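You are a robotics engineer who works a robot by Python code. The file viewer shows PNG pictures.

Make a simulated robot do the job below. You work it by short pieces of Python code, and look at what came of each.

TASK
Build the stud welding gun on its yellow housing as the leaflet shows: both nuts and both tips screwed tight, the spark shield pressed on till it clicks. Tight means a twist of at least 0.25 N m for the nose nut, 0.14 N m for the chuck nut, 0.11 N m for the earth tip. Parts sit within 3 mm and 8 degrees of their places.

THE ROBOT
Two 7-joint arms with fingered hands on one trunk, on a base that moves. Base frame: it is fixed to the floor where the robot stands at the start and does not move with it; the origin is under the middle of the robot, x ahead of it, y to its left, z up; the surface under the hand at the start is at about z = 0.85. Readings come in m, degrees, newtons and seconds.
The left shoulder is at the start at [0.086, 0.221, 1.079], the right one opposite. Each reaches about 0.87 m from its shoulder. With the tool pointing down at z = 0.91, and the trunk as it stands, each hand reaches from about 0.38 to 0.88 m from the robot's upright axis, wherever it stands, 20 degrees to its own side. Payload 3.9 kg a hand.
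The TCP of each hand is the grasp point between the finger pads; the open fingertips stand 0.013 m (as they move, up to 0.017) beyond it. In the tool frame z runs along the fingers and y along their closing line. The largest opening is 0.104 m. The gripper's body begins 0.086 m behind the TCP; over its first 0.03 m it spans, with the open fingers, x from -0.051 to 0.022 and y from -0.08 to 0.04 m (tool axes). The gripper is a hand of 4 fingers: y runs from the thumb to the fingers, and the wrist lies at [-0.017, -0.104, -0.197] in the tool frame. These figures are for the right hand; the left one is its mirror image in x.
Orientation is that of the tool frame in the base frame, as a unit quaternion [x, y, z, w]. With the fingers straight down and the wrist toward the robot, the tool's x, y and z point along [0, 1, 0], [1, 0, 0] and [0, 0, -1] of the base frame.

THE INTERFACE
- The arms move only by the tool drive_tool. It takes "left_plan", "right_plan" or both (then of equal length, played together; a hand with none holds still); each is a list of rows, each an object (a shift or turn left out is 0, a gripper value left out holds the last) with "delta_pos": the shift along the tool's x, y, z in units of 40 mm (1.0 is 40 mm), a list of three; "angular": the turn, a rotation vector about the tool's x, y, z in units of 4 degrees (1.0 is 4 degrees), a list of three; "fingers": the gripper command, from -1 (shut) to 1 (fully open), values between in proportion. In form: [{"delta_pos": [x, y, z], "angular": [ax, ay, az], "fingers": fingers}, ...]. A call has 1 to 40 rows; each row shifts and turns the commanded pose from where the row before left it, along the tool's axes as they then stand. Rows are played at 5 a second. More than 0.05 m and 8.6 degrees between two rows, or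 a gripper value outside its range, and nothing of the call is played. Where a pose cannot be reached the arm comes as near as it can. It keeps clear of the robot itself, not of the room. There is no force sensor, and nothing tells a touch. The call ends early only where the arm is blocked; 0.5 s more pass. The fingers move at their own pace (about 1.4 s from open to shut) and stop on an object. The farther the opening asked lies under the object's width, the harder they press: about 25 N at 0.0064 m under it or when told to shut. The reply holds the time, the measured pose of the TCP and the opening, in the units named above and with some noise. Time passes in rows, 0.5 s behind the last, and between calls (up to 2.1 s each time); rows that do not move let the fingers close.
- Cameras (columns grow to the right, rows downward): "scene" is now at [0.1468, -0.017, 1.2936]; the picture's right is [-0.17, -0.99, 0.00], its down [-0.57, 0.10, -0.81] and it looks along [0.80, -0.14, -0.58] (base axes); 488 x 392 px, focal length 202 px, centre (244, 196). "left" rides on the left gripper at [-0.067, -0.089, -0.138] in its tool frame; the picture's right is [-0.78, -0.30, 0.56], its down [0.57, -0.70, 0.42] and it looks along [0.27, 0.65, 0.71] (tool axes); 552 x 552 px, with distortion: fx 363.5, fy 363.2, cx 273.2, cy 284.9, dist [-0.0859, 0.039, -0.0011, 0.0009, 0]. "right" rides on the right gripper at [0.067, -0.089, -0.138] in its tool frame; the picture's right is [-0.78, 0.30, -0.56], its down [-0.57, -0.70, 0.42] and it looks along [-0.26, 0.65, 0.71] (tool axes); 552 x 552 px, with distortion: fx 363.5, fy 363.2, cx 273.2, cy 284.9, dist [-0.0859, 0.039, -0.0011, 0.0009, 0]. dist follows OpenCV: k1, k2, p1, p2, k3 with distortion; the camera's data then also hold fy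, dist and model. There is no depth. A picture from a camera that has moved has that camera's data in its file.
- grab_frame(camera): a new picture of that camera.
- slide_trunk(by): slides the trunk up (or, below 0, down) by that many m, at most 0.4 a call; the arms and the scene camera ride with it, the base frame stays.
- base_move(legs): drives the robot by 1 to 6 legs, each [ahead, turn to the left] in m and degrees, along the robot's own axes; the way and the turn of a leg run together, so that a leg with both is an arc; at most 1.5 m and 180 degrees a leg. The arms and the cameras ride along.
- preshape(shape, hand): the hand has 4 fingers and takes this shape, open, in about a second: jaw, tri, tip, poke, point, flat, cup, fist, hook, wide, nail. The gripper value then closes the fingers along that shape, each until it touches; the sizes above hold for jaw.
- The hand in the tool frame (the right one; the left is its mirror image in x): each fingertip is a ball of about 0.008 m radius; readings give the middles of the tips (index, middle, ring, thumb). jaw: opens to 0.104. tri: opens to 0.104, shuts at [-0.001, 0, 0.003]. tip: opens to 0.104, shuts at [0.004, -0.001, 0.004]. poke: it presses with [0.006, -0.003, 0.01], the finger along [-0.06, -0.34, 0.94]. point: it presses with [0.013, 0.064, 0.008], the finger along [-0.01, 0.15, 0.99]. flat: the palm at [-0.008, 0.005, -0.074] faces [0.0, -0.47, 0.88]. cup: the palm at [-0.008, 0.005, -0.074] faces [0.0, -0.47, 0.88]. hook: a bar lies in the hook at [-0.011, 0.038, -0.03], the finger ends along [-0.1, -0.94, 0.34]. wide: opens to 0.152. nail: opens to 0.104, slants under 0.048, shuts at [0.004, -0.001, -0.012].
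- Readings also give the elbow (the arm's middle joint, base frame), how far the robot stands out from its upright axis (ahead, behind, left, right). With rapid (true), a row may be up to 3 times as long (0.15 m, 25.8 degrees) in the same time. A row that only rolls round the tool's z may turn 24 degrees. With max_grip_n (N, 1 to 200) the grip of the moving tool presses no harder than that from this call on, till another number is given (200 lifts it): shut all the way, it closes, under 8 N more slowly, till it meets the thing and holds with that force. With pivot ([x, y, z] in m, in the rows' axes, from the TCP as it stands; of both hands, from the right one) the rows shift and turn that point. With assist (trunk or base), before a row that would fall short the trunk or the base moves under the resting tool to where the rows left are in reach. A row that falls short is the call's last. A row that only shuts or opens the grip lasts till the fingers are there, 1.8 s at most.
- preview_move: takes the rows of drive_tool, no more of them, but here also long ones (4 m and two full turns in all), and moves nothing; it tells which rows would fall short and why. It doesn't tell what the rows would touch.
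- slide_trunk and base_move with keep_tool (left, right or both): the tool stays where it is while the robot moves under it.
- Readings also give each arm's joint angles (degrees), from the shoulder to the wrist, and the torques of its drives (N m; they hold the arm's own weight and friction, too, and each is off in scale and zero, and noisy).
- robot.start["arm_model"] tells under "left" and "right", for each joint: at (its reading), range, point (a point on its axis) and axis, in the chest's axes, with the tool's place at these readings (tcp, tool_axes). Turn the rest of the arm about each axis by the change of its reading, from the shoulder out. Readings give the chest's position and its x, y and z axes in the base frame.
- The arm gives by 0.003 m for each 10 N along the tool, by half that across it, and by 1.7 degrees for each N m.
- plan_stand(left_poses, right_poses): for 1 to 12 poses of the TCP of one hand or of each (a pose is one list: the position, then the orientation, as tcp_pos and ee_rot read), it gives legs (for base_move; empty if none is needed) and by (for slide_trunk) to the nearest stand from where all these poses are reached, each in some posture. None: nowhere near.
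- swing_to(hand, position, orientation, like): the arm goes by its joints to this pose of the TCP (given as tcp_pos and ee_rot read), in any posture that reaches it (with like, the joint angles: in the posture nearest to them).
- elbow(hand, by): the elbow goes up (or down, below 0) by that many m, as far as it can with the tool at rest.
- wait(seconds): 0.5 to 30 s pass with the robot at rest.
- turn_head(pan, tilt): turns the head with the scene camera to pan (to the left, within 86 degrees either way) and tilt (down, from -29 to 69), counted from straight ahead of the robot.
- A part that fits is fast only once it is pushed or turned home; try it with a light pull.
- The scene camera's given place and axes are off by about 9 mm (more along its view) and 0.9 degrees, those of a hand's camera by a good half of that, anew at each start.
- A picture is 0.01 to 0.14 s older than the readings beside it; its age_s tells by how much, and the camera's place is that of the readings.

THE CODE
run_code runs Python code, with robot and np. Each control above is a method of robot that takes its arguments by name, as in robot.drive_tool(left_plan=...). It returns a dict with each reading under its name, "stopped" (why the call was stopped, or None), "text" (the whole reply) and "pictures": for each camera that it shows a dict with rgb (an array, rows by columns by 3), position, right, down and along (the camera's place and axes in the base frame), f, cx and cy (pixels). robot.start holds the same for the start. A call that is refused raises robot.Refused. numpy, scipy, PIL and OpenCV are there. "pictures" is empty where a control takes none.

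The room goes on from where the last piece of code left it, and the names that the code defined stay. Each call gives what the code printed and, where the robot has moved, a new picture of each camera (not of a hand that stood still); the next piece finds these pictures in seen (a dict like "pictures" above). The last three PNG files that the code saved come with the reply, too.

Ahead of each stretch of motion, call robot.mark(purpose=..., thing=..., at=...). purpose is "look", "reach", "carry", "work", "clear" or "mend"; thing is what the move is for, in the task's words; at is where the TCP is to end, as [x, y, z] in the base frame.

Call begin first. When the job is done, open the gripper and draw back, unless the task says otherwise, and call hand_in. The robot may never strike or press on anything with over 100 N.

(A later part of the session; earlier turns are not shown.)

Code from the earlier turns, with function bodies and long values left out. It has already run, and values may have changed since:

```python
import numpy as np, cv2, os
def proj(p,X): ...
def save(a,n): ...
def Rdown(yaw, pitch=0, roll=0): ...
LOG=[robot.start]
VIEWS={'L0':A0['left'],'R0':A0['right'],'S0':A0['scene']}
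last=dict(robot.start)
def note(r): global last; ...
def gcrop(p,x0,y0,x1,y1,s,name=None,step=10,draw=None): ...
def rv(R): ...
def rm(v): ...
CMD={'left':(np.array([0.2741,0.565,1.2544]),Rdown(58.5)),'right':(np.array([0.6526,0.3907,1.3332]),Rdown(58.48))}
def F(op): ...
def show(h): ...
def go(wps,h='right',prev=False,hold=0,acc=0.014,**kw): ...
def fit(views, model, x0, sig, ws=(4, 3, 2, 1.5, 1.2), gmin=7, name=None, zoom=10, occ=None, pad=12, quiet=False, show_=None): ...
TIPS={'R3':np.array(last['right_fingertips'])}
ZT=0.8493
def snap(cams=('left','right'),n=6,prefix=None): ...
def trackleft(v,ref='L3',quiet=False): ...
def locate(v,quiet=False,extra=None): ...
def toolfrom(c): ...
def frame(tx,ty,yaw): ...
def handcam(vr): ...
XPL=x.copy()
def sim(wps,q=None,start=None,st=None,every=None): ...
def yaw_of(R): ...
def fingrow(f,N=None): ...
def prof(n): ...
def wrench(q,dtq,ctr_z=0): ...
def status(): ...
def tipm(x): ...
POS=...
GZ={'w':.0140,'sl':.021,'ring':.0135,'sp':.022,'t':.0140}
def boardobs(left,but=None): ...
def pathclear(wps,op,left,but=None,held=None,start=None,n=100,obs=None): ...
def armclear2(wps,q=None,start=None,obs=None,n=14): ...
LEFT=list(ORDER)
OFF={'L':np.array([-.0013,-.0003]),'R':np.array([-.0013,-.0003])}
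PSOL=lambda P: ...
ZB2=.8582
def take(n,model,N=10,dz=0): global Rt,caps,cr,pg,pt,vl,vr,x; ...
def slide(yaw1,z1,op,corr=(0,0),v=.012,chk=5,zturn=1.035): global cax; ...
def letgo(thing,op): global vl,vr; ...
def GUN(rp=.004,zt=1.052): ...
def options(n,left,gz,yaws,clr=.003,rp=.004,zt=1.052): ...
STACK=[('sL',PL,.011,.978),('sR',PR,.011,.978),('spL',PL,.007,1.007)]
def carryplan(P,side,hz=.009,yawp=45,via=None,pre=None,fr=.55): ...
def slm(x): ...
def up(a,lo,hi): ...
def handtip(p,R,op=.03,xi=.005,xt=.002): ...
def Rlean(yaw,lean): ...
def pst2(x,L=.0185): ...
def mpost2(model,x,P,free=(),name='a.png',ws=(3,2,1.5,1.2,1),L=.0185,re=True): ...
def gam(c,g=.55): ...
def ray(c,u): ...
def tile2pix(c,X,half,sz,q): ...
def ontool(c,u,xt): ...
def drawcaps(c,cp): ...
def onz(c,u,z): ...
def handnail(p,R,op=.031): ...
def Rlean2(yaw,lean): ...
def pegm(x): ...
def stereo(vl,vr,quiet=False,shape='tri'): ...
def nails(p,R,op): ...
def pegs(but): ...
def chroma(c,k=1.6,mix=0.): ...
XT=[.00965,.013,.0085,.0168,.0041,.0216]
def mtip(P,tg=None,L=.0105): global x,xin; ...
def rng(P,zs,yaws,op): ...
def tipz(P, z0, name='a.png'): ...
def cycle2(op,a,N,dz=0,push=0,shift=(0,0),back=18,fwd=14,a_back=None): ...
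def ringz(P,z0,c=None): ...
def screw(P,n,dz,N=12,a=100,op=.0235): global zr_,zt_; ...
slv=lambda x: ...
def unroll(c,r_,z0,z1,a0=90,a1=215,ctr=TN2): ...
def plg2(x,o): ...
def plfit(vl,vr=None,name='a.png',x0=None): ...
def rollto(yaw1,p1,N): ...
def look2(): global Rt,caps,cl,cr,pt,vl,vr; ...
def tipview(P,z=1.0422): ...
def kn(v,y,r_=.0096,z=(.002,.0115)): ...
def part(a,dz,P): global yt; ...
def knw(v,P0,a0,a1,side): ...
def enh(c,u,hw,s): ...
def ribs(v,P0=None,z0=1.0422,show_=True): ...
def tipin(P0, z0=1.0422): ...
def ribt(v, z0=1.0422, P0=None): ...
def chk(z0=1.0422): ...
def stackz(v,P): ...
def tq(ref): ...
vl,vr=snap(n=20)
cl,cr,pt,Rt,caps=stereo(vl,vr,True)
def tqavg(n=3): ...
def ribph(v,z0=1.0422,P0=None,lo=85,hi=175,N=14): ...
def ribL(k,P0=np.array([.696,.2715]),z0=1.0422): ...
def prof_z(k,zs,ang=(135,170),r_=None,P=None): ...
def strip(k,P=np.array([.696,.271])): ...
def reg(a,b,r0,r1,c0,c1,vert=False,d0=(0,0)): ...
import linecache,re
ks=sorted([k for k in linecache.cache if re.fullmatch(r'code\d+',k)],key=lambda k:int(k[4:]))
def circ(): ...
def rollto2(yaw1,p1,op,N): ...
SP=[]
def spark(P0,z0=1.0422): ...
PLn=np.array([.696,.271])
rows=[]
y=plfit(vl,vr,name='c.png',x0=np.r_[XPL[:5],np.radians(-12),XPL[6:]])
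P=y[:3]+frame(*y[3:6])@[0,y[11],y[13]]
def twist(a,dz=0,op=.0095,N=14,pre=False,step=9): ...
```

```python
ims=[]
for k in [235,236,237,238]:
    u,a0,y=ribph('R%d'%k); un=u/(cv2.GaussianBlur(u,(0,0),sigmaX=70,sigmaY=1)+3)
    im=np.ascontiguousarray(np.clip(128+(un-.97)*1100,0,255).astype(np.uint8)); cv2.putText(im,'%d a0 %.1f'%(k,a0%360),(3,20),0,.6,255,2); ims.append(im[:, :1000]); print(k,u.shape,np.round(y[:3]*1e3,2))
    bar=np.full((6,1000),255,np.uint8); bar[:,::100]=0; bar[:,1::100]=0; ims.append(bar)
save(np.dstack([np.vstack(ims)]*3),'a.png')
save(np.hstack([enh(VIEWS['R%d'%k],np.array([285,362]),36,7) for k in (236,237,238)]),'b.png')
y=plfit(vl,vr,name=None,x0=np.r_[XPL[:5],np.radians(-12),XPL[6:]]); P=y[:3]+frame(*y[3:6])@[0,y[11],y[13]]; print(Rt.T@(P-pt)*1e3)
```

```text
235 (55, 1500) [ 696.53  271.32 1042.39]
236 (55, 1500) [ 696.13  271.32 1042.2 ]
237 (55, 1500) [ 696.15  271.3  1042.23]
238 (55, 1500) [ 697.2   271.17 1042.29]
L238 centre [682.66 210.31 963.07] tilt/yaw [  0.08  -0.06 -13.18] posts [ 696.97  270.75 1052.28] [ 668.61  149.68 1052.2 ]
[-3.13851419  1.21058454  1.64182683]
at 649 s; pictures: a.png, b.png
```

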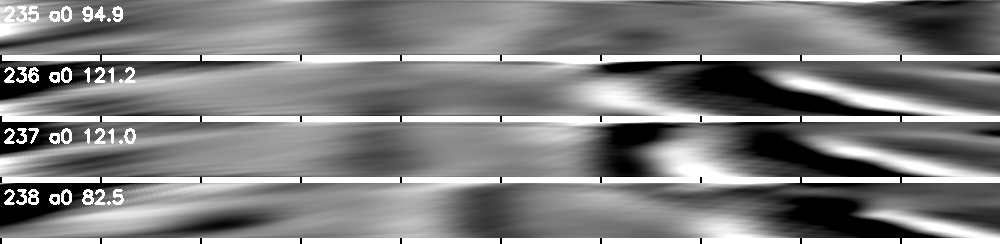

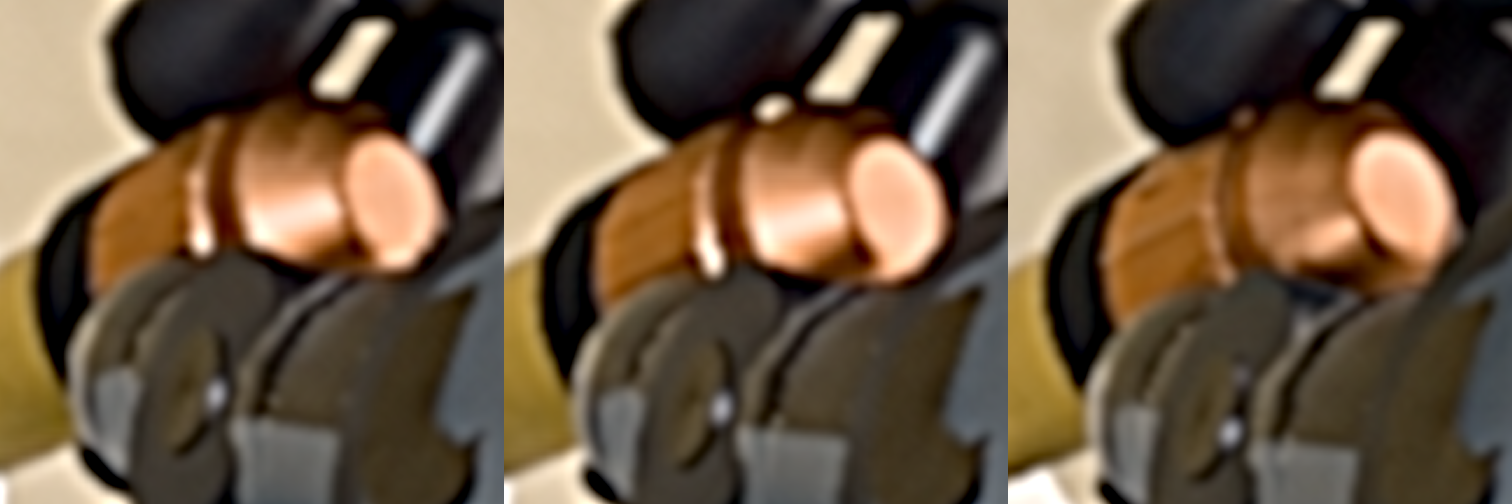

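```python
for a,b in [(79,80),(130,131),(129,131),(233,236),(234,236),(235,236),(237,238),(239,238),(240,241),(243,242),(244,245),(247,248),(249,250)]:
    print(a,b,end=' '); wrench(LOG[a]['right_joint angles'],np.array(LOG[a]['right_joint torques'])-np.array(LOG[b]['right_joint torques']))
for i in range(250,len(LOG)):
    l=LOG[i]; print(i,l['time'],l['right_opening'],np.round(np.array(l['right_fingertips'])[[0,1,2,3]]*1e3,1).tolist(),l['right_joint torques'])
```

```text
79 80 axis.z [-0.29  0.52  0.13 -0.97  0.12  0.45  0.8 ] wrench [-3.19  0.61 -2.46 -0.01 -0.02  0.68] sd [0.8  0.81 1.31 0.1  0.1  0.09]
130 131 axis.z [-0.3   0.86 -0.09 -0.97  0.24  0.2   0.8 ] wrench [ 2.84  2.35 -1.44 -0.02  0.03  0.31] sd [0.83 0.85 1.24 0.1  0.09 0.09]
129 131 axis.z [-0.29  0.86 -0.09 -0.97  0.23  0.24  0.8 ] wrench [ 2.15  2.14 -0.98 -0.01  0.06  0.25] sd [0.82 0.85 1.26 0.1  0.09 0.09]
233 236 axis.z [-0.29  0.93 -0.08 -0.98  0.18  0.42  0.8 ] wrench [-2.45  3.    3.12 -0.02 -0.03 -0.  ] sd [0.82 0.77 1.14 0.1  0.1  0.09]
234 236 axis.z [-0.29  0.93 -0.08 -0.98  0.18  0.42  0.8 ] wrench [-9.05  0.16  6.29 -0.01 -0.07  0.11] sd [0.82 0.77 1.14 0.1  0.1  0.09]
235 236 axis.z [-0.29  0.93 -0.08 -0.98  0.17  0.42  0.8 ] wrench [-4.81  4.67  7.24 -0.01 -0.05  0.15] sd [0.82 0.78 1.14 0.1  0.1  0.09]
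237 238 axis.z [-0.3   0.9  -0.24 -0.94  0.29  0.4   0.8 ] wrench [-0.66  4.32  1.25 -0.02  0.01 -0.06] sd [0.66 1.21 1.4  0.1  0.1  0.09]
239 238 axis.z [-0.29  0.9  -0.24 -0.94  0.3   0.41  0.8 ] wrench [1.38 1.65 3.1  0.   0.01 0.03] sd [0.66 1.21 1.41 0.1  0.1  0.09]
240 241 axis.z [-0.29  0.93 -0.19 -0.97  0.22  0.6   0.8 ] wrench [ 3.24  7.24  5.68 -0.03  0.04  0.22] sd [0.83 0.83 1.3  0.1  0.1  0.08]
243 242 axis.z [-0.29  0.93 -0.19 -0.97  0.23  0.6   0.8 ] wrench [ 0.97  2.23  2.64 -0.01 -0.    0.03] sd [0.83 0.84 1.31 0.1  0.1  0.08]
244 245 axis.z [-0.3   0.93 -0.18 -0.97  0.22  0.58  0.8 ] wrench [ 2.65  6.91  0.07 -0.03 -0.01 -0.01] sd [0.83 0.78 1.26 0.1  0.1  0.09]
247 248 axis.z [-0.29  0.93 -0.19 -0.97  0.23  0.59  0.8 ] wrench [-1.26  1.67 -0.17  0.01 -0.02  0.12] sd [0.83 0.81 1.29 0.1  0.1  0.08]
249 250 axis.z [-0.29  0.91 -0.24 -0.95  0.29  0.47  0.8 ] wrench [ 0.07 -0.28 -0.38 -0.01  0.01 -0.01] sd [0.68 1.18 1.42 0.1  0.1  0.09]
250 637.5 0.0254 [[9.1, 19.8, 4.5], [-10.5, 20.1, 4.2], [-29.8, -7.7, -54.3], [0.3, -22.2, 3.0]] [11.34, 6.34, 8.59, -1.54, 0.45, -0.47, 0.06]
251 638.7 0.0121 [[8.0, 11.5, 3.0], [-11.3, 12.1, 3.0], [-29.8, -7.5, -56.3], [1.1, -12.4, 1.7]] [11.13, 5.93, 8.13, -2.25, -0.04, -0.56, 0.01]
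252 640.1 0.0092 [[7.9, 10.1, 3.0], [-11.0, 12.3, 3.6], [-30.1, -4.0, -64.9], [0.0, -8.7, 1.1]] [13.3, 7.52, 9.59, -2.8, -0.4, -0.15, 0.08]
253 640.7 0.0073 [[8.4, 9.0, 3.1], [-11.2, 10.9, 3.7], [-30.1, -4.0, -64.9], [0.9, -10.0, 1.9]] [12.83, 7.01, 9.44, -2.49, -0.61, -0.37, 0.14]
254 641.2 0.0074 [[8.4, 9.0, 3.1], [-11.2, 10.9, 3.7], [-30.1, -4.0, -64.9], [-0.2, -9.0, 1.7]] [13.02, 6.74, 9.75, -2.45, -0.56, -0.32, 0.17]
255 642.7 0.0228 [[8.3, 19.4, 3.9], [-10.9, 20.3, 3.6], [-30.4, -5.8, -55.4], [0.6, -21.0, 3.1]] [12.11, 5.21, 8.53, -1.69, 0.08, -0.18, 0.04]
256 643.2 0.023 [[8.3, 19.4, 3.9], [-10.9, 20.3, 3.6], [-30.1, -6.9, -54.5], [0.6, -21.0, 3.1]] [12.21, 5.67, 8.76, -1.67, 0.07, -0.2, 0.09]
257 643.7 0.023 [[8.3, 19.4, 3.9], [-10.9, 20.3, 3.6], [-30.1, -6.9, -54.5], [0.6, -21.0, 3.1]] [12.2, 6.04, 8.77, -1.93, 0.08, -0.19, 0.05]
258 646.1 0.0115 [[7.7, 12.6, 3.3], [-11.3, 12.0, 3.4], [-29.4, -7.2, -60.9], [-0.3, -10.9, 2.5]] [12.08, 6.98, 8.87, -2.21, 0.28, -0.62, 0.1]
259 646.6 0.0111 [[7.7, 12.6, 3.3], [-11.3, 12.9, 3.1], [-29.9, -5.8, -63.1], [-0.2, -12.2, 2.4]] [11.86, 6.38, 8.87, -2.58, 0.41, -0.57, 0.03]
260 647.3 0.0117 [[7.7, 12.6, 3.3], [-11.3, 12.9, 3.1], [-30.3, -4.1, -64.5], [-0.2, -12.2, 2.4]] [11.77, 6.84, 8.86, -2.11, 0.32, -0.49, 0.03]
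261 649.2 0.0112 [[7.7, 12.6, 3.3], [-11.3, 12.9, 3.1], [-30.1, -5.2, -63.1], [-1.7, -12.4, 2.2]] [12.24, 6.01, 8.08, -2.41, -0.13, 0.39, 0.0]
at 649 s; pictures: none, as the robot has not moved
```

```python
for i in list(range(110,132))+list(range(215,len(LOG))):
    l=LOG[i]
    if 'right_fingertips' not in l: continue
    T=np.array(l['right_fingertips'])*1e3; a,b,c=T[0,:2],T[1,:2],T[3,:2]; o=np.linalg.solve(2*np.array([b-a,c-a]),[b@b-a@a,c@c-a@a])
    print(i,l['right_opening'],'circ %.1f'%(np.linalg.norm(a-o)-8),'ring',np.round(T[2],1),'thumb',np.round(T[3],1))
print(robot.start['text'][:3000])
```

```text
110 0.0201 circ 10.7 ring [-29.4  -5.1 -63.8] thumb [ -1.1 -19.2   1.9]
111 0.022 circ 11.9 ring [-30.5  -6.7 -54.7] thumb [  0.3 -20.    2.8]
112 0.0212 circ 11.2 ring [-30.2  -3.7 -63.9] thumb [  0.5 -18.8   2.5]
113 0.0215 circ 13.5 ring [-29.2  -7.  -53.4] thumb [  0.2 -22.7   2.7]
114 0.0195 circ 11.8 ring [-29.4  -7.  -62.6] thumb [ -0.6 -20.    3.3]
115 0.0191 circ 11.1 ring [-29.   -3.7 -65. ] thumb [ -0.6 -20.    3.3]
116 0.0203 circ 11.0 ring [-30.2  -4.5 -63.7] thumb [ -2.1 -18.6   1.7]
117 0.0175 circ 10.7 ring [-30.2  -4.5 -63.7] thumb [ -1.2 -19.1   3. ]
118 0.0203 circ 11.1 ring [-30.2  -4.5 -63.7] thumb [ -0.1 -17.6   3.3]
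119 0.0198 circ 11.2 ring [-30.2  -4.5 -63.7] thumb [ -0.7 -17.9   1.8]
120 0.0194 circ 10.5 ring [-30.2  -4.5 -63.7] thumb [ -0.2 -17.7   2.6]
121 0.0212 circ 11.5 ring [-30.4  -4.1 -65.2] thumb [ -0.2 -17.7   2.6]
122 0.0191 circ 11.0 ring [-30.6  -3.8 -64. ] thumb [ -0.6 -17.3   3. ]
123 0.016 circ 11.1 ring [-30.1  -4.9 -63.8] thumb [ -2.3 -19.3   3.3]
124 0.0191 circ 10.7 ring [-30.1  -4.9 -63.8] thumb [ -1.  -17.4   2.8]
125 0.0161 circ 10.9 ring [-30.1  -4.9 -63.8] thumb [ -0.8 -18.9   3.1]
126 0.0156 circ 10.2 ring [-30.1  -4.9 -63.8] thumb [ -1.3 -17.4   3.1]
127 0.0169 circ 10.2 ring [-30.1  -4.9 -63.8] thumb [  0.1 -17.6   2. ]
128 0.0187 circ 10.8 ring [-30.1  -4.9 -63.8] thumb [ -2.9 -17.2   1.7]
129 0.0187 circ 11.2 ring [-29.5  -4.1 -63.6] thumb [ -2.2 -18.2   2.2]
130 0.0187 circ 11.2 ring [-29.5  -4.1 -63.6] thumb [ -2.2 -18.2   2.2]
131 0.0391 circ 20.4 ring [-29.8  -6.1 -54.8] thumb [  0.2 -28.3   3.3]
215 0.0246 circ 13.1 ring [-30.6  -7.  -54. ] thumb [  0.3 -20.9   3.6]
216 0.0246 circ 13.1 ring [-30.6  -7.  -54. ] thumb [  0.3 -20.9   3.6]
217 0.012 circ 7.7 ring [-30.4  -7.6 -55.9] thumb [ -0.6 -15.7   3.1]
218 0.0115 circ 7.7 ring [-29.1  -4.2 -64.1] thumb [ -0.6 -15.7   3.1]
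219 0.0119 circ 7.7 ring [-29.1  -4.2 -64.1] thumb [ -0.6 -15.7   3.1]
220 0.0119 circ 7.7 ring [-29.1  -4.2 -64.1] thumb [ -0.6 -15.7   3.1]
221 0.0113 circ 6.9 ring [-29.1  -4.2 -64.1] thumb [  0.3 -14.6   1.8]
222 0.011 circ 7.1 ring [-29.1  -4.2 -64.1] thumb [  0.9 -14.5   4.1]
223 0.0094 circ 7.4 ring [-30.   -3.6 -65.5] thumb [ -0.1 -15.2   3.7]
224 0.0105 circ 7.2 ring [-29.4  -4.9 -63.5] thumb [  0.8 -14.1   2. ]
225 0.0098 circ 7.2 ring [-29.4  -4.9 -63.5] thumb [ -1.8 -14.6   3.2]
226 0.0121 circ 7.3 ring [-29.4  -4.9 -63.5] thumb [  0.1 -16.5   1.5]
227 0.0104 circ 7.1 ring [-29.4  -4.9 -63.5] thumb [  0.1 -16.5   1.5]
228 0.0105 circ 6.8 ring [-29.8  -3.6 -63.9] thumb [ -1.5 -15.2   2.4]
229 0.0075 circ 6.8 ring [-29.4  -4.7 -64.4] thumb [ -1.5 -15.2   2.4]
230 0.0091 circ 6.8 ring [-30.6  -5.2 -63.3] thumb [ -0.3 -13.8   3.2]
231 0.0098 circ 7.1 ring [-30.6  -4.5 -63.9] thumb [  1.1 -14.1   2.7]
232 0.0119 circ 7.6 ring [-30.   -4.7 -63.9] thumb [  0.  -16.2   2. ]
233 0.001 circ 7.7 ring [-30.   -4.7 -63.9] thumb [ 4.8 -5.   0.7]
234 0.0052 circ 2.4 ring [-30.   -4.7 -63.9] thumb [ 1.2 -3.1 -0.3]
235 0.0002 circ 7.8 ring [-30.   -4.7 -63.9] thumb [-0.1 -5.1  0.2]
236 0.0251 circ 14.4 ring [-29.9  -7.4 -54.5] thumb [ -0.2 -21.6   3.5]
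237 0.0085 circ 4.0 ring [-29.7  -7.7 -58.9] thumb [ 1.2 -9.4  0.9]
238 0.0245 circ 13.5 ring [-30.3  -7.1 -53.9] thumb [ -0.5 -20.8   3.3]
239 0.0113 circ 6.0 ring [-29.6  -7.  -62.3] thumb [  0.5 -12.    1.8]
240 0.0098 circ 4.4 ring [-30.3  -3.8 -64.6] thumb [ 1.4 -8.8  1. ]
241 0.0253 circ 14.4 ring [-29.9  -6.5 -54.9] thumb [  0.8 -21.8   2.9]
242 0.0248 circ 14.0 ring [-29.9  -7.4 -53.4] thumb [  0.  -21.    2.9]
243 0.0122 circ 5.0 ring [-29.6  -7.1 -57.3] thumb [ -0.1 -11.    2. ]
244 0.0105 circ 4.5 ring [-30.8  -5.2 -63.4] thumb [ 1.9 -8.4  0.7]
245 0.0235 circ 13.6 ring [-30.1  -7.4 -53.9] thumb [ -0.4 -20.9   3.1]
246 0.0106 circ 7.4 ring [-29.3  -7.1 -55.6] thumb [ -1.7 -15.4   3.1]
247 0.0063 circ 4.3 ring [-30.3  -4.5 -64.4] thumb [ -2.2 -10.7   2. ]
248 0.0264 circ 13.4 ring [-29.9  -6.1 -54.9] thumb [ -1.  -20.2   2.4]
249 0.0152 circ 6.2 ring [-29.9  -6.1 -54.9] thumb [  0.1 -13.2   1.2]
250 0.0254 circ 14.2 ring [-29.8  -7.7 -54.3] thumb [  0.3 -22.2   3. ]
251 0.0121 circ 6.2 ring [-29.8  -7.5 -56.3] thumb [  1.1 -12.4   1.7]
252 0.0092 circ 4.3 ring [-30.1  -4.  -64.9] thumb [ 0.  -8.7  1.1]
253 0.0073 circ 4.6 ring [-30.1  -4.  -64.9] thumb [  0.9 -10.    1.9]
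254 0.0074 circ 4.1 ring [-30.1  -4.  -64.9] thumb [-0.2 -9.   1.7]
255 0.0228 circ 13.7 ring [-30.4  -5.8 -55.4] thumb [  0.6 -21.    3.1]
256 0.023 circ 13.7 ring [-30.1  -6.9 -54.5] thumb [  0.6 -21.    3.1]
257 0.023 circ 13.7 ring [-30.1  -6.9 -54.5] thumb [  0.6 -21.    3.1]
258 0.0115 circ 5.6 ring [-29.4  -7.2 -60.9] thumb [ -0.3 -10.9   2.5]
259 0.0111 circ 6.3 ring [-29.9  -5.8 -63.1] thumb [ -0.2 -12.2   2.4]
260 0.0117 circ 6.3 ring [-30.3  -4.1 -64.5] thumb [ -0.2 -12.2   2.4]
261 0.0112 circ 6.4 ring [-30.1  -5.2 -63.1] thumb [ -1.7 -12.4   2.2]
time: 0.0
left_tcp_pos: [0.512, 0.1822, 1.0549]
left_ee_rot: [0.707, 0.707, -0.001, -0.001]
left_opening: 0.1035
left_shape: jaw
left_fingertips: [[-0.0117, 0.059, 0.003], [0.0106, 0.06, 0.004], [0.0351, 0.0603, 0.0002], [-0.0003, -0.0601, 0.0012]]
left_joint angles: [49.9, 52.4, -14.5, 130.9, 57.9, -115.1, 56.4]
left_joint torques: [13.03, 5.52, 5.59, 1.19, -0.95, 0.47, -0.14]
left_elbow: [0.2887, 0.4161, 1.0014]
right_tcp_pos: [0.56, -0.23, 1.1325]
right_ee_rot: [0.707, 0.707, 0.0, 0.0]
right_opening: 0.1034
right_shape: jaw
right_fingertips: [[0.0116, 0.0588, 0.0028], [-0.0103, 0.0612, 0.0037], [-0.0347, 0.0593, -0.0003], [0.0003, -0.0601, 0.0009]]
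right_joint angles: [78.0, 77.8, -35.5, 93.1, -99.1, 93.9, -148.4]
right_joint torques: [13.98, 5.27, 8.07, -1.88, 0.3, -0.69, 0.07]
right_elbow: [0.2519, -0.4529, 1.1474]
trunk travel left (down, up): [-0.525, 0.415]
robot x, y, heading: [0.0007, -0.0012, -0.1]
stands out: [0.638, 0.235, 0.49, 0.526]
chest position: [-0.0005, 0.0, 1.0733]
chest axes: [[1.0, 0.0, -0.0002], [0.0, 1.0, 0.0], [0.0002, 0.0, 1.0]]
head pan, tilt: [-9.9, 35.7]
at 649 s; pictures: none, as the robot has not moved
```

```python
def bshift(a,b,r0,r1,c0,c1,dx=None,rng_=8):
    A=a[r0:r1,c0:c1]; A=A-A.mean((0,1)); best=[]
    def cost(dy,dx_):
        M=np.array([[1,0,c0+dx_],[0,1,r0+dy]],np.float64); B=cv2.warpAffine(b,M,(c1-c0,r1-r0),flags=cv2.INTER_LINEAR|cv2.WARP_INVERSE_MAP); B=B-B.mean((0,1))
        return 1-(A*B).sum()/np.sqrt((A*A).sum()*(B*B).sum())
    ys=np.arange(-rng_,rng_+.01,.25); xs=np.arange(-4,4.01,.5) if dx is None else [dx]
    C=np.array([[cost(y_,x_) for x_ in xs] for y_ in ys]); i,j=np.unravel_index(C.argmin(),C.shape); return ys[i],xs[j]
S0=strip(232)
for k in [199,203,207,208,209,210,214,215,218,221,222,226,227,229,232,235,236,237,238]:
    S=strip(k); sp=bshift(S0,S,495,580,20,120); 
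    sl=bshift(S0,S,322,352,45,100,sp[1]); rg=bshift(S0,S,196,230,45,100,sp[1]); s1=bshift(S0,S,355,400,40,105,sp[1]); s2=bshift(S0,S,440,490,40,105,sp[1])
    c0,c1=(50,90) if k in(199,218,227,232,235,236,237) else ((90,108) if k<=215 else (30,55))
    tt=bshift(S0,S,30,110,c0,c1,sp[1],24)
    print(k,'spacer %.2f %.2f'%(-.2*sp[0],.2*sp[1]),'rel: spring low %.2f spring up %.2f sleeve bottom %.2f ring bottom %.2f tip %.2f'%tuple(-.2*(q[0]-sp[0]) for q in (s2,s1,sl,rg,tt)))
```

```text
199 spacer -0.70 -0.40 rel: spring low -0.90 spring up -0.90 sleeve bottom 0.40 ring bottom 0.20 tip 4.55
203 spacer -0.70 0.10 rel: spring low -0.90 spring up -0.90 sleeve bottom 0.25 ring bottom 0.35 tip 2.80
207 spacer -1.05 0.10 rel: spring low -0.55 spring up -0.55 sleeve bottom 0.55 ring bottom 0.60 tip 1.35
208 spacer -0.50 0.00 rel: spring low -1.10 spring up -1.10 sleeve bottom 0.40 ring bottom -0.00 tip 0.40
209 spacer -0.05 0.30 rel: spring low -1.30 spring up -1.55 sleeve bottom 0.15 ring bottom -0.35 tip 0.35
210 spacer -1.20 0.60 rel: spring low -0.40 spring up -0.40 sleeve bottom 0.55 ring bottom 0.20 tip 0.15
214 spacer 1.25 -0.10 rel: spring low -1.20 spring up -1.45 sleeve bottom -0.35 ring bottom -0.95 tip -0.95
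215 spacer 1.25 -0.10 rel: spring low -1.20 spring up -1.45 sleeve bottom -0.35 ring bottom -0.95 tip -0.95
218 spacer -0.70 0.10 rel: spring low 0.15 spring up -0.00 sleeve bottom -0.00 ring bottom 0.20 tip 0.45
221 spacer 0.75 0.40 rel: spring low -0.25 spring up -0.50 sleeve bottom -0.00 ring bottom -0.25 tip -5.55
222 spacer 0.80 0.40 rel: spring low -0.35 spring up -0.50 sleeve bottom -0.05 ring bottom -0.40 tip -5.60
226 spacer 0.90 0.50 rel: spring low 0.10 spring up -0.00 sleeve bottom 0.05 ring bottom -0.40 tip -5.35
227 spacer 0.90 0.40 rel: spring low 0.15 spring up -0.00 sleeve bottom -0.05 ring bottom -0.55 tip -0.80
229 spacer 1.05 0.30 rel: spring low 0.05 spring up -0.10 sleeve bottom -0.10 ring bottom -0.35 tip -5.70
232 spacer -0.00 0.00 rel: spring low -0.00 spring up -0.00 sleeve bottom -0.00 ring bottom -0.00 tip -0.00
235 spacer 1.05 0.40 rel: spring low -0.05 spring up -0.25 sleeve bottom -0.35 ring bottom -0.65 tip -0.75
236 spacer 0.95 0.40 rel: spring low -0.05 spring up -0.20 sleeve bottom -0.20 ring bottom -0.80 tip -1.05
237 spacer 1.15 0.30 rel: spring low 0.05 spring up -0.20 sleeve bottom -0.30 ring bottom -0.75 tip -1.00
238 spacer 1.10 0.30 rel: spring low -0.05 spring up -0.25 sleeve bottom -0.40 ring bottom -0.80 tip -5.90
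at 649 s; pictures: none, as the robot has not moved
```

```python
RS=[]
def ribs():
    u,a0,y=ribph(vr,z0=ZT,P0=PLn); un=u/(cv2.GaussianBlur(u,(0,0),sigmaX=70,sigmaY=1)+3)
    im=np.ascontiguousarray(np.clip(128+(un-.97)*1100,0,255).astype(np.uint8)[:50,:1000]); cv2.putText(im,'%s a0 %.1f yaw %.1f'%(vr,a0%360,yaw_of(Rt)),(600,20),0,.6,255,2)
    bar=np.full((6,1000),255,np.uint8); bar[:,::100]=0; bar[:,1::100]=0; RS.append(np.vstack([im,bar])); save(np.dstack([np.vstack(RS[-10:])]*3),'b.png')
    u=proj(cl,np.r_[PLn,1.045]); u2=proj(cr,np.r_[PLn,1.055]); print('circ',circ(),'tip in tool',np.round(Rt.T@(y[:3]-pt)*1e3,1))
    save(np.hstack([gcrop(gam(cl,.55),u[0]-55,u[1]-55,u[0]+55,u[1]+55,4),enh(cr,u2,44,5)]),'a.png')
ZT=1.042; ribs()
robot.mark(purpose='work',thing='earth tip',at=[0.697,0.272,1.0535])
fingrow(F(.005),N=13); print(circ())
twist(16,-.0001,N=13); look2(); status(); ribs()
```

```text
circ (array([-2.,  2.]), np.float64(6.4)) tip in tool [-2.9  1.6 11.8]
(array([-3.5,  2. ]), np.float64(5.5))
right t 650.7 tcp [0.694  0.275  1.0551] off mm [-3.3  2.8  1.3] rot [ 0.32 -0.49  0.32] open 0.0089 q [77.4, 83.2, -81.7, 107.1, -120.0, 83.8, -76.4] trunk 1.2952
   tips [[6.7, 7.9, 2.2], [-11.2, 14.6, 3.5], [-29.5, -4.7, -63.4], [-0.7, -8.9, 2.9]] tq [11.88, 6.98, 6.81, -2.1, -0.02, 1.39, -0.06]
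tool-cmd [-2.27  2.44  1.08] [ 0.29 -0.53  0.45]
  t 650.7 tips x [  6.7 -11.2  -0.7] y [ 7.9 14.6 -8.9] yaw lag 0.45 tq [-2.1, -0.02, 1.39, -0.06] dz 1.1
circ (array([-5.3,  3.1]), np.float64(4.9)) tip in tool [-5.   2.5 12.7]
at 651 s; pictures: scene, right, b.png, a.png
```

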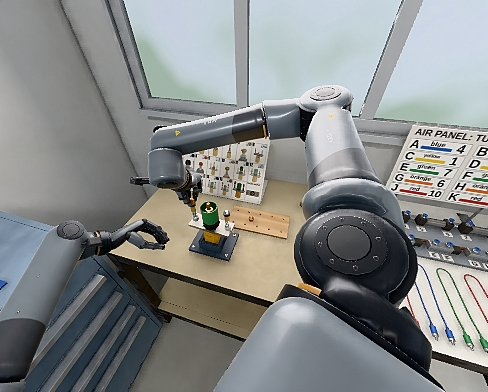

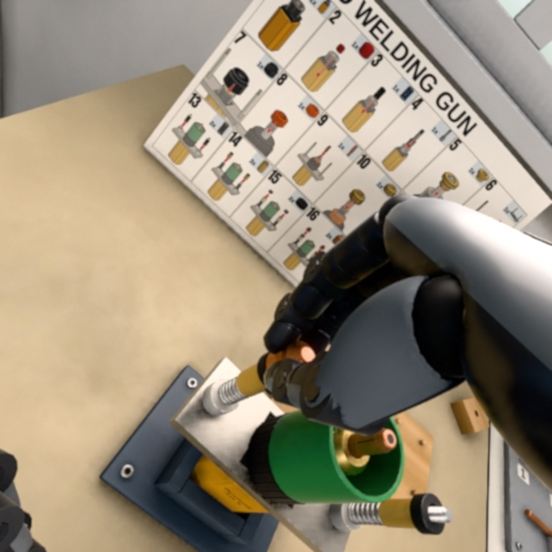

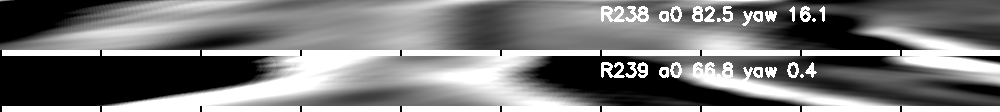

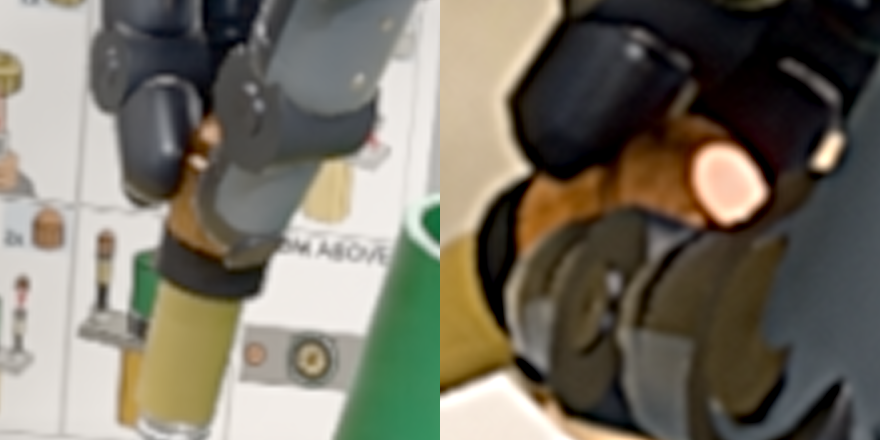

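```python
robot.mark(purpose='clear',thing='earth tip',at=[0.697,0.272,1.054])
fingrow(F(.0255),N=12); look2(); status(); ribs(); RSa=RS[-1]; spark(PLn)
y=plfit(vl,vr,name=None,x0=np.r_[XPL[:5],np.radians(-12.5),XPL[6:]]); yPL=y
save(np.dstack([np.vstack([np.pad(r_,((0,0),(0,290))) for r_ in RS[-3:]]+SP[-3:])]*3),'b.png')
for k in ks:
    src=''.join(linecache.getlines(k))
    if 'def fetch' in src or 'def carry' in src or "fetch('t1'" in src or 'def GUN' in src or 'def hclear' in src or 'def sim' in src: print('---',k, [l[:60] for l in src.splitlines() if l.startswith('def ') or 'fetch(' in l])
```

```text
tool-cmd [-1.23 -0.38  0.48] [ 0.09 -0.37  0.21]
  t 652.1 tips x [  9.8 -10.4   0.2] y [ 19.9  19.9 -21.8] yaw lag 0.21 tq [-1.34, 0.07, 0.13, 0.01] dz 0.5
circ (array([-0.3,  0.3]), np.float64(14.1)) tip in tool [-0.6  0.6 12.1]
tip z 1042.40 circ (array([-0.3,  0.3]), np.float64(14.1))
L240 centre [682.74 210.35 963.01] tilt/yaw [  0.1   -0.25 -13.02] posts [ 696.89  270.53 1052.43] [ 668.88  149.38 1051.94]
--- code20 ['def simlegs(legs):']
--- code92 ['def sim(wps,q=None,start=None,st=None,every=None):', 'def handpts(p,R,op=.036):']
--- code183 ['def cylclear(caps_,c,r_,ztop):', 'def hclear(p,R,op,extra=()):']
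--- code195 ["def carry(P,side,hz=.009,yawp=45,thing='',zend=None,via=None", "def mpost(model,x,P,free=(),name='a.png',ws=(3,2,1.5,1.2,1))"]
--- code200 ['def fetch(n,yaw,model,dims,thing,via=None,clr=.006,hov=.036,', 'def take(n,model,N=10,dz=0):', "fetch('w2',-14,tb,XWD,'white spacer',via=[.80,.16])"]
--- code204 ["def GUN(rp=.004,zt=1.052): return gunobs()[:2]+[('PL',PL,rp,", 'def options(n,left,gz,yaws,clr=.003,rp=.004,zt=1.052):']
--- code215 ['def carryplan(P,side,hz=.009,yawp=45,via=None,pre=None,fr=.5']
at 652 s; pictures: scene, right, a.png, b.png
```

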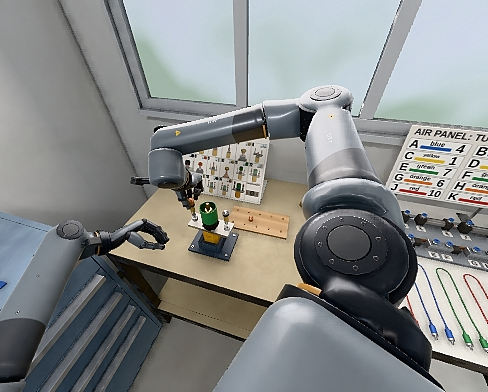

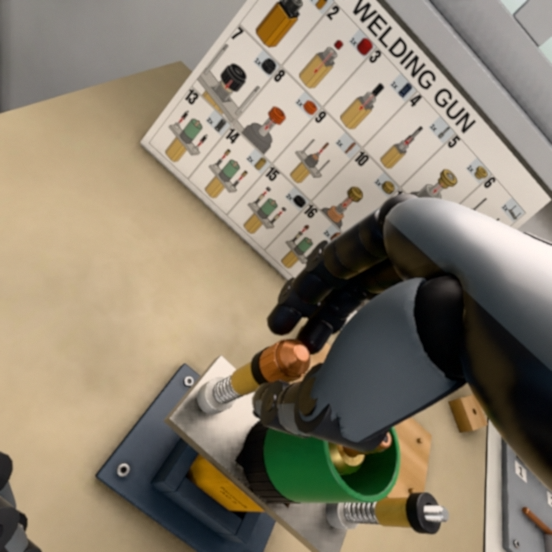

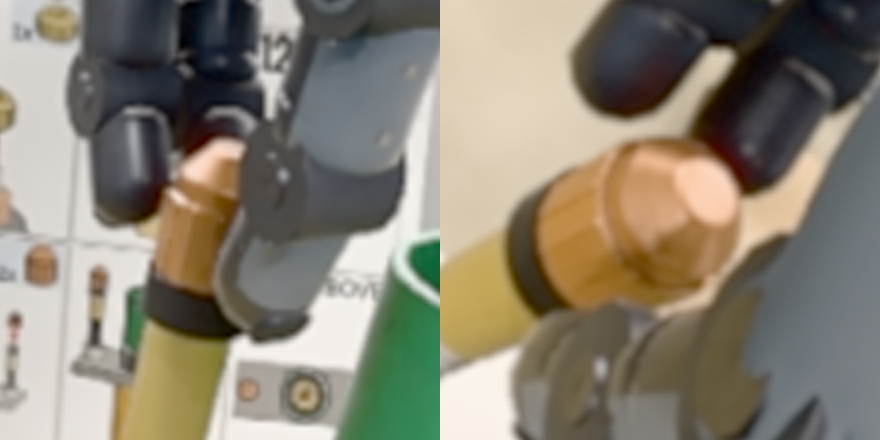

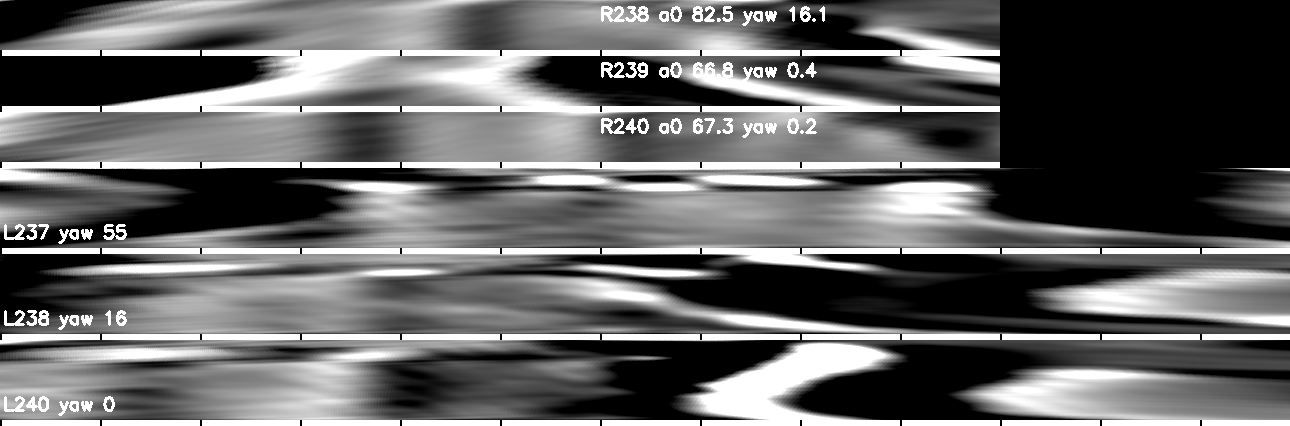

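```python
Rp_=frame(*yPL[3:6]); PL=yPL[:3]+Rp_@[0,yPL[11],yPL[13]]; PR=yPL[:3]+Rp_@[0,-yPL[11],yPL[13]]; PL[2]=1.0519; PR[2]=1.0516; print(PL,PR)
STACK[:]=[(n,PL if n[-1]=='L' else PR,r_,z_) for n,_,r_,z_ in STACK if n!='tL']+[('tL',PL,.0097,1.0645)]
p0,R0=CMD['right']; Rw=Rdown(30); GC=np.array([-.0015,.0008,0]); pg=np.r_[POS['t2'],ZB2+GZ['t']]-Rw@GC
w=[dict(p=p0+[0,0,.03],R=R0,v=.025,r=.008),dict(p=p0+[.012,-.003,.048],R=R0,v=.04,r=.018),dict(p=np.r_[.785,.17,1.085],R=Rdown(18),r=.05,f=F(.0236)),dict(p=pg+[0.004,-.002,.13],R=Rw,r=.04),dict(p=pg+[0,0,.034],R=Rw,v=.028)]
sim(w+[dict(p=pg,R=Rw)]); o=GUN()+boardobs(LEFT,'t2')
cc=pathclear(w[1:],.026,LEFT,obs=o,start=(w[0]['p'],R0)); ac=armclear2(w+[dict(p=pg,R=Rw)],obs=GUN()); print(cc,ac)
go(w+[dict(p=pg,R=Rw)],prev=True)
rng(PR,(1.059,1.053),(80,70,60,50,40,30,20,0,-20,-40,-50,-60,-70,-80),.0235)
print(last['right_elbow'])
```

```text
[0.69689   0.2705277 1.0519   ] [0.66888334 0.14937956 1.0516    ]
end q [  48  101  -91   98 -137   22  -98] least margin 27 j5 at 71/72 max err 0.0000 min|q6| 22
{'shield': 37, 'chuck': 35, 'PL': 24, 'PR': 23, 'slR': 20, 'rR': 17, 'rL': 32, 'tL': 11, 'spR': 32, 'peg': 34, 'leaf': 86} 82
PREVIEW 15 rows: every row is in reach
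right fingertips at the last pose, as now bent (base frame): [[0.817, 0.101, 0.87], [0.827, 0.084, 0.87], [0.813, 0.054, 0.929], [0.785, 0.072, 0.871]]
80   z1.059 sh 15.0/9.8 ch 20.4  z1.053 sh 12.5/7.3 ch 17.6
70   z1.059 sh 14.2/9.0 ch 19.5  z1.053 sh 11.7/6.5 ch 16.6
60   z1.059 sh 12.7/7.6 ch 18.3  z1.053 sh 10.2/5.1 ch 15.4
50   z1.059 sh 11.7/7.1 ch 18.7  z1.053 sh 9.4/4.6 ch 16.2
40   z1.059 sh 11.4/7.4 ch 20.5  z1.053 sh 9.3/5.2 ch 18.6
30   z1.059 sh 11.7/8.6 ch 23.5  z1.053 sh 9.9/6.7 ch 22.1
20   z1.059 sh 12.7/10.6 ch 27.4  z1.053 sh 11.1/9.1 ch 26.4
0   z1.059 sh 16.3/16.5 ch 36.1  z1.053 sh 15.1/15.4 ch 36.0
-20   z1.059 sh 21.4/23.8 ch 43.0  z1.053 sh 20.4/22.9 ch 42.3
-40   z1.059 sh 21.5/20.4 ch 33.3  z1.053 sh 18.6/18.3 ch 32.4
-50   z1.059 sh 19.4/17.2 ch 28.7  z1.053 sh 15.9/14.8 ch 27.7
-60   z1.059 sh 17.4/14.4 ch 24.5  z1.053 sh 13.9/12.2 ch 23.4
-70   z1.059 sh 15.9/12.0 ch 21.2  z1.053 sh 12.5/9.9 ch 20.0
-80   z1.059 sh 14.7/10.1 ch 19.0  z1.053 sh 11.7/7.8 ch 17.6
[0.6509, -0.0649, 1.3587]
at 652 s; pictures: scene
```

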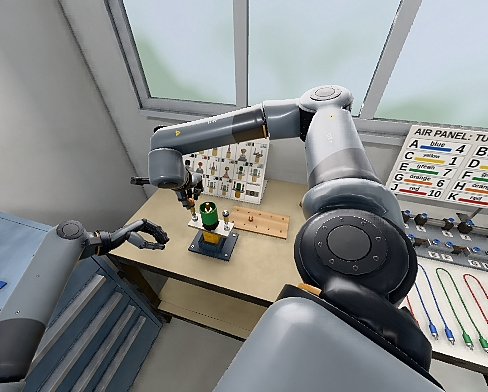

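```python
robot.mark(purpose='reach',thing='earth tip',at=pg.tolist())
r=go(w)
vl,vr=snap(); cr,pt,Rt,caps=handcam(vr)
x=fit([cr],tipm,np.r_[POS['t2'],ZB2,0,0,XT],[.003,.003,.0003,0,0]+[0]*6,occ=[([],caps)],gmin=4,ws=(5,3,2,1.5,1.2,1),name='a.png')
save(gcrop(VIEWS[vl],250,60,500,310,3),'b.png')
```

```text
right t 655.1 tcp [0.8047 0.0811 0.9073] off mm [ 0.  -0.7  0.5] rot [-0.06 -0.1  -0.  ] open 0.0216 q [53.0, 105.6, -93.7, 101.7, -130.7, 23.1, -104.9] trunk 1.2957
   tips [[7.8, 18.1, 4.7], [-10.1, 19.0, 4.1], [-30.1, -7.3, -54.6], [0.1, -21.1, 2.5]] tq [7.83, 10.1, 6.62, -1.82, 0.16, -0.16, 0.07]
cam-cmd [ 0.3 -0.3  0.2] read-cmd [ 0.  -0.7  0.5]
x [807.07, 80.94, 858.23, 0.0, 0.0, 9.65, 13.0, 8.5, 16.8, 4.1, 21.6] sd [0.2, 0.09, 0.29, 0.0, 0.0, 0.0, 0.0, 0.0, 0.0, 0.0, 0.0] [(90, 0.45)]
at 655 s; pictures: scene, right, a.png, b.png
```

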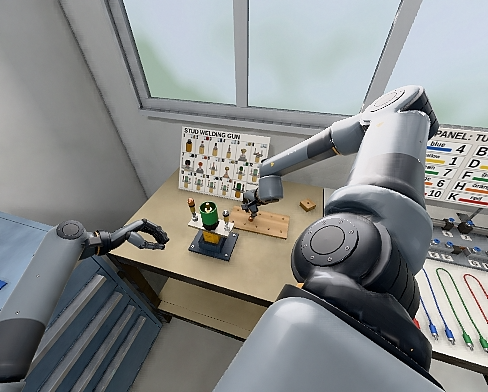

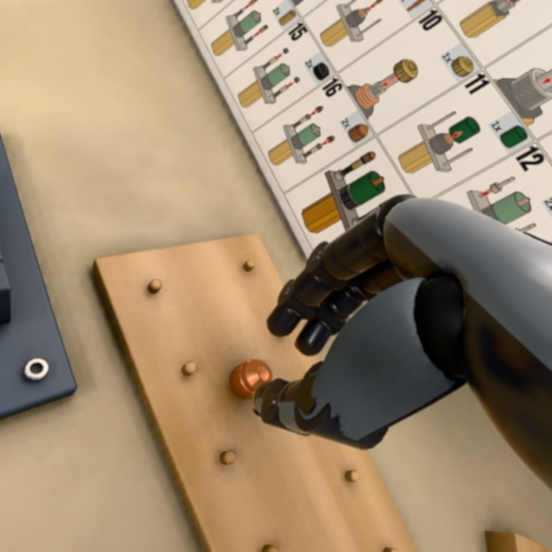

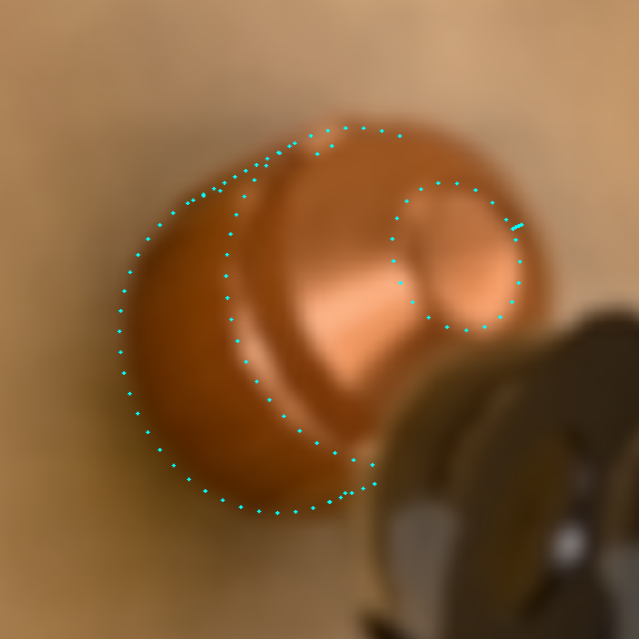

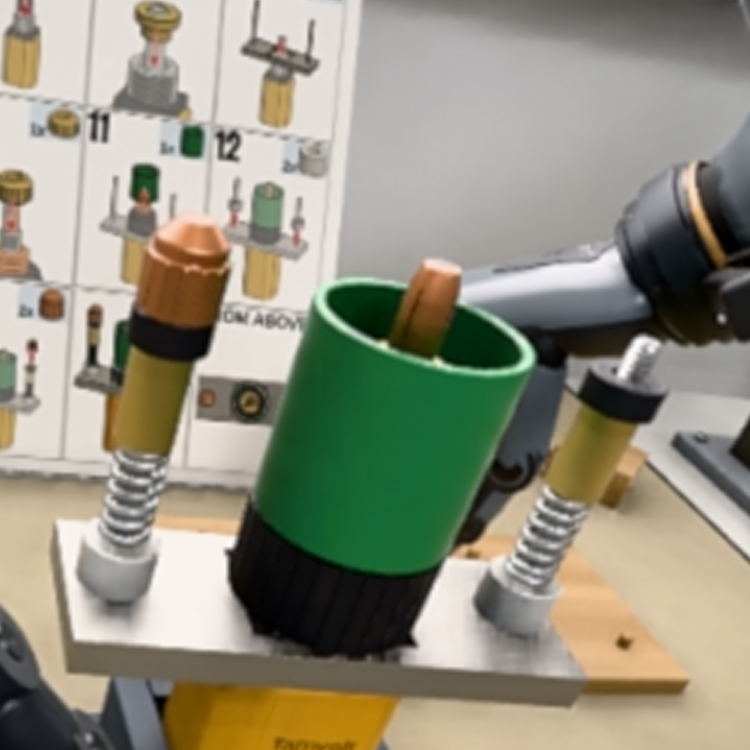

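```python
x[:2]+=[-.0002,.0001]
take('t2',tipm,N=12); print(circ())
x0=x.copy(); x0[2]+=.0015
xx=fit([cr],tipm,x0,[.002,.002,.002,.03,.03]+[0]*6,occ=[([],caps)],name='b.png',gmin=4,ws=(3,2,1.5,1.2)); print(Rt.T@(xx[:3]-pt)*1e3)
```

```text
right t 656.4 tcp [0.8047 0.0833 0.873 ] off mm [-0.7  1.4  0.2] rot [-0.11 -0.2   0.16] open 0.0216 q [56.5, 100.1, -100.4, 98.6, -140.1, 22.4, -94.3] trunk 1.2956
   tips [[7.8, 18.1, 4.7], [-10.1, 19.0, 4.1], [-30.1, -7.3, -54.6], [0.1, -21.1, 2.5]] tq [8.26, 9.16, 6.66, -2.12, 0.18, -0.1, 0.08]
right t 657.7 tcp [0.8049 0.0833 0.8729] off mm [-0.5  1.4  0.1] rot [-0.11 -0.2  -0.  ] open 0.009 q [56.5, 100.1, -100.4, 98.6, -140.1, 22.4, -94.3] trunk 1.2956
   tips [[8.1, 12.1, 4.0], [-11.1, 13.7, 4.8], [-30.8, -7.4, -59.1], [0.2, -13.8, 3.3]] tq [8.72, 9.53, 6.31, -2.01, 0.13, -0.08, 0.1]
(array([-0.00247738,  0.00117148,  0.00403333]), np.float64(0.01520899393910057))
cam-cmd [-0.5  0.7  1.3] read-cmd [-0.5  1.4  0.1]
x [809.39, 80.21, 858.27, 0.04, -6.88, 9.65, 13.0, 8.5, 16.8, 4.1, 21.6] sd [0.4, 0.36, 0.29, 15.43, 16.46, 0.0, 0.0, 0.0, 0.0, 0.0, 0.0] [(52, 0.33)]
xin [-3.42050743  2.51588265 15.01617295]
(array([-2.5,  1.2]), np.float64(7.2))
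x [809.33, 79.48, 859.51, 1.17, -2.05, 9.65, 13.0, 8.5, 16.8, 4.1, 21.6] sd [1.07, 0.41, 1.08, 21.43, 21.29, 0.0, 0.0, 0.0, 0.0, 0.0, 0.0] [(48, 0.58)]
[-4.02468737  2.10305947 13.78214593]
at 658 s; pictures: scene, right, a.png, b.png
```

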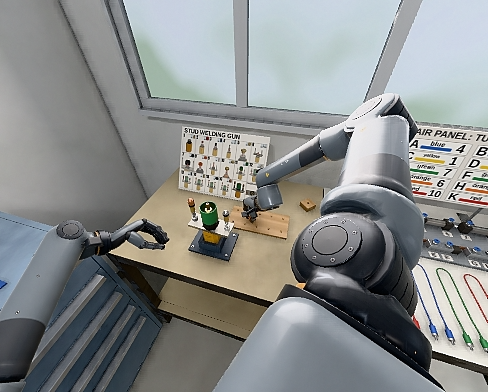

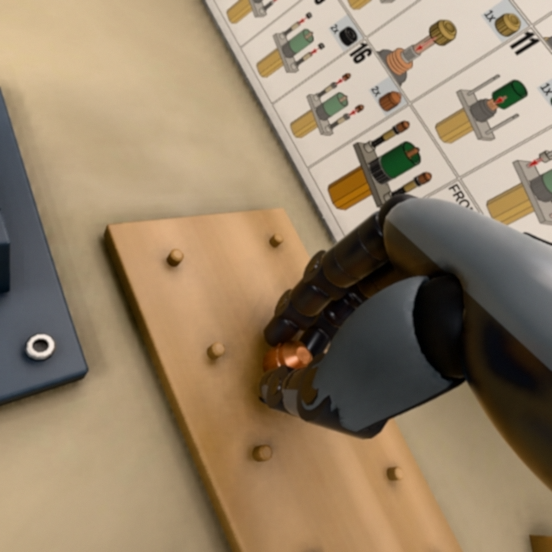

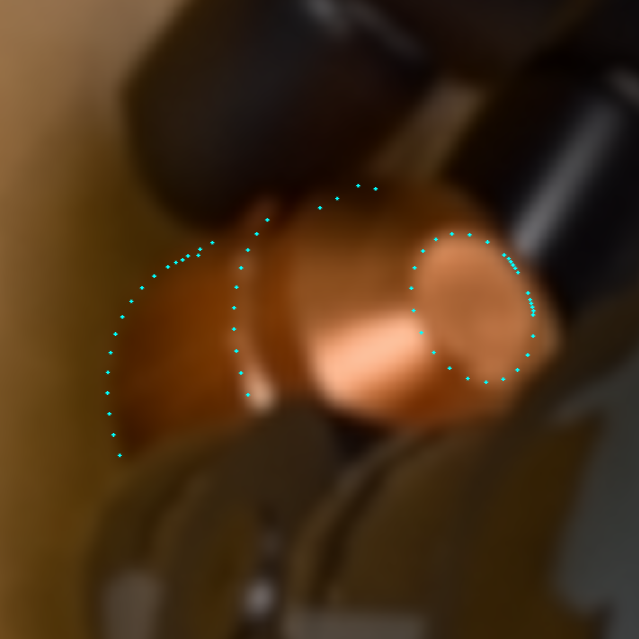

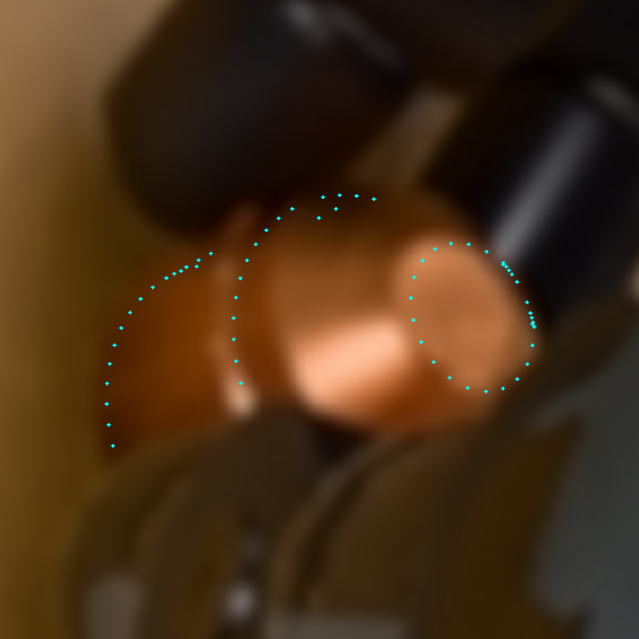

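```python
xin=np.array([-.0022,.0011,.0142]); ain=np.array([0,0,-1.])
p0,R0=CMD['right']; Rp=Rdown(35); OFF['R']=np.array([-.0015,0.0])
ph=np.r_[PR[:2]-OFF['R']-(Rp@xin)[:2],PR[2]+.009+xin[2]-.0005]; zt=1.097
w=[dict(p=p0+[0,0,.014],R=R0,v=.008,r=.003),dict(p=p0+[0.002,-.002,.09],R=R0,v=.035,r=.03),dict(p=np.r_[.775,.085,zt-.015],R=Rdown(33),r=.05),dict(p=np.r_[ph[:2]+[.003,-.002],zt],R=Rp,r=.02),dict(p=ph,R=Rp,v=.012)]
q1,s1=sim(w+[dict(p=ph-[0,0,.02],R=Rp)]); print(pathclear(w,.012,LEFT,held=(xin[2],.011),obs=GUN()),armclear2(w,obs=GUN()))
for a in (-60,-70,-80): sim([dict(p=s1[0],R=Rdown(-15)),dict(p=s1[0],R=Rdown(a))],q1,s1)
go(w,prev=True)
```

```text
end q [  59  121  -74  132 -116   47 -110] least margin 12 j4 at 61/72 max err 0.0000 min|q6| 22
{'shield': 20, 'chuck': 30, 'PR': 0, 'sR': 27, 'spR': 21, 'slR': 18, 'rR': 10, 'plate': 25, 'leaf': 69} 82
end q [  63   87  -69  108 -103  112  -28] least margin 3 j6 at 23/24 max err 0.0000 min|q6| 48
end q [ 63  85 -69 104 -99 114 -21] least margin 1 j6 at 23/24 max err 0.0000 min|q6| 48
end q [ 66  84 -73 100 -93 113 -13] least margin 2 j6 at 20/24 max err 0.0000 min|q6| 49
PREVIEW 14 rows: every row is in reach
right fingertips at the last pose, as now bent (base frame): [[0.672, 0.165, 1.071], [0.685, 0.151, 1.071], [0.678, 0.123, 1.134], [0.655, 0.144, 1.072]]
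at 658 s; pictures: scene
```

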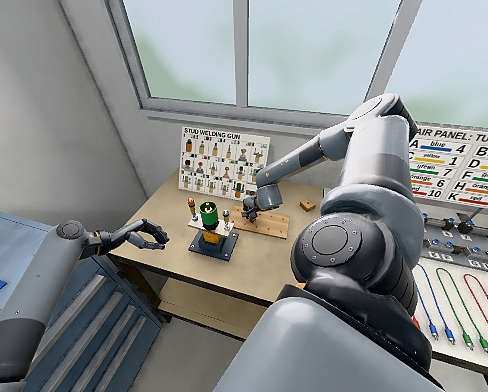

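```python
robot.mark(purpose='carry',thing='earth tip',at=[float(ph[0]),float(ph[1]),1.059])
r=go(w); print(circ())
x=np.r_[PR[:2],1.06,0,0,XT]
d,t=mtip(PR)
```

```text
right t 661.0 tcp [0.6662 0.1511 1.0756] off mm [-2.   0.5  1.3] rot [-0.11 -0.2   0.49] open 0.0094 q [68.3, 122.6, -80.2, 133.0, -113.4, 49.2, -114.2] trunk 1.2956
   tips [[8.1, 12.1, 4.0], [-11.1, 13.7, 4.8], [-30.0, -4.7, -64.7], [0.2, -13.8, 3.3]] tq [5.8, 4.83, 7.13, -2.39, 0.13, -0.37, 0.11]
(array([-2.5,  1.2]), np.float64(7.2))
tool-cmd [-1.75  0.17  0.3 ] [-0.1  -0.33  0.38]
lat [-0.5  -0.33] off [-0.4  -0.31] pos [668.92 149.05] post lat vs stored 0.32 tilt [ 1.58 -0.52] z [1061.39 1062.63] in tool [-2.72  0.98 13.23]
at 661 s; pictures: scene, right, a.png
```

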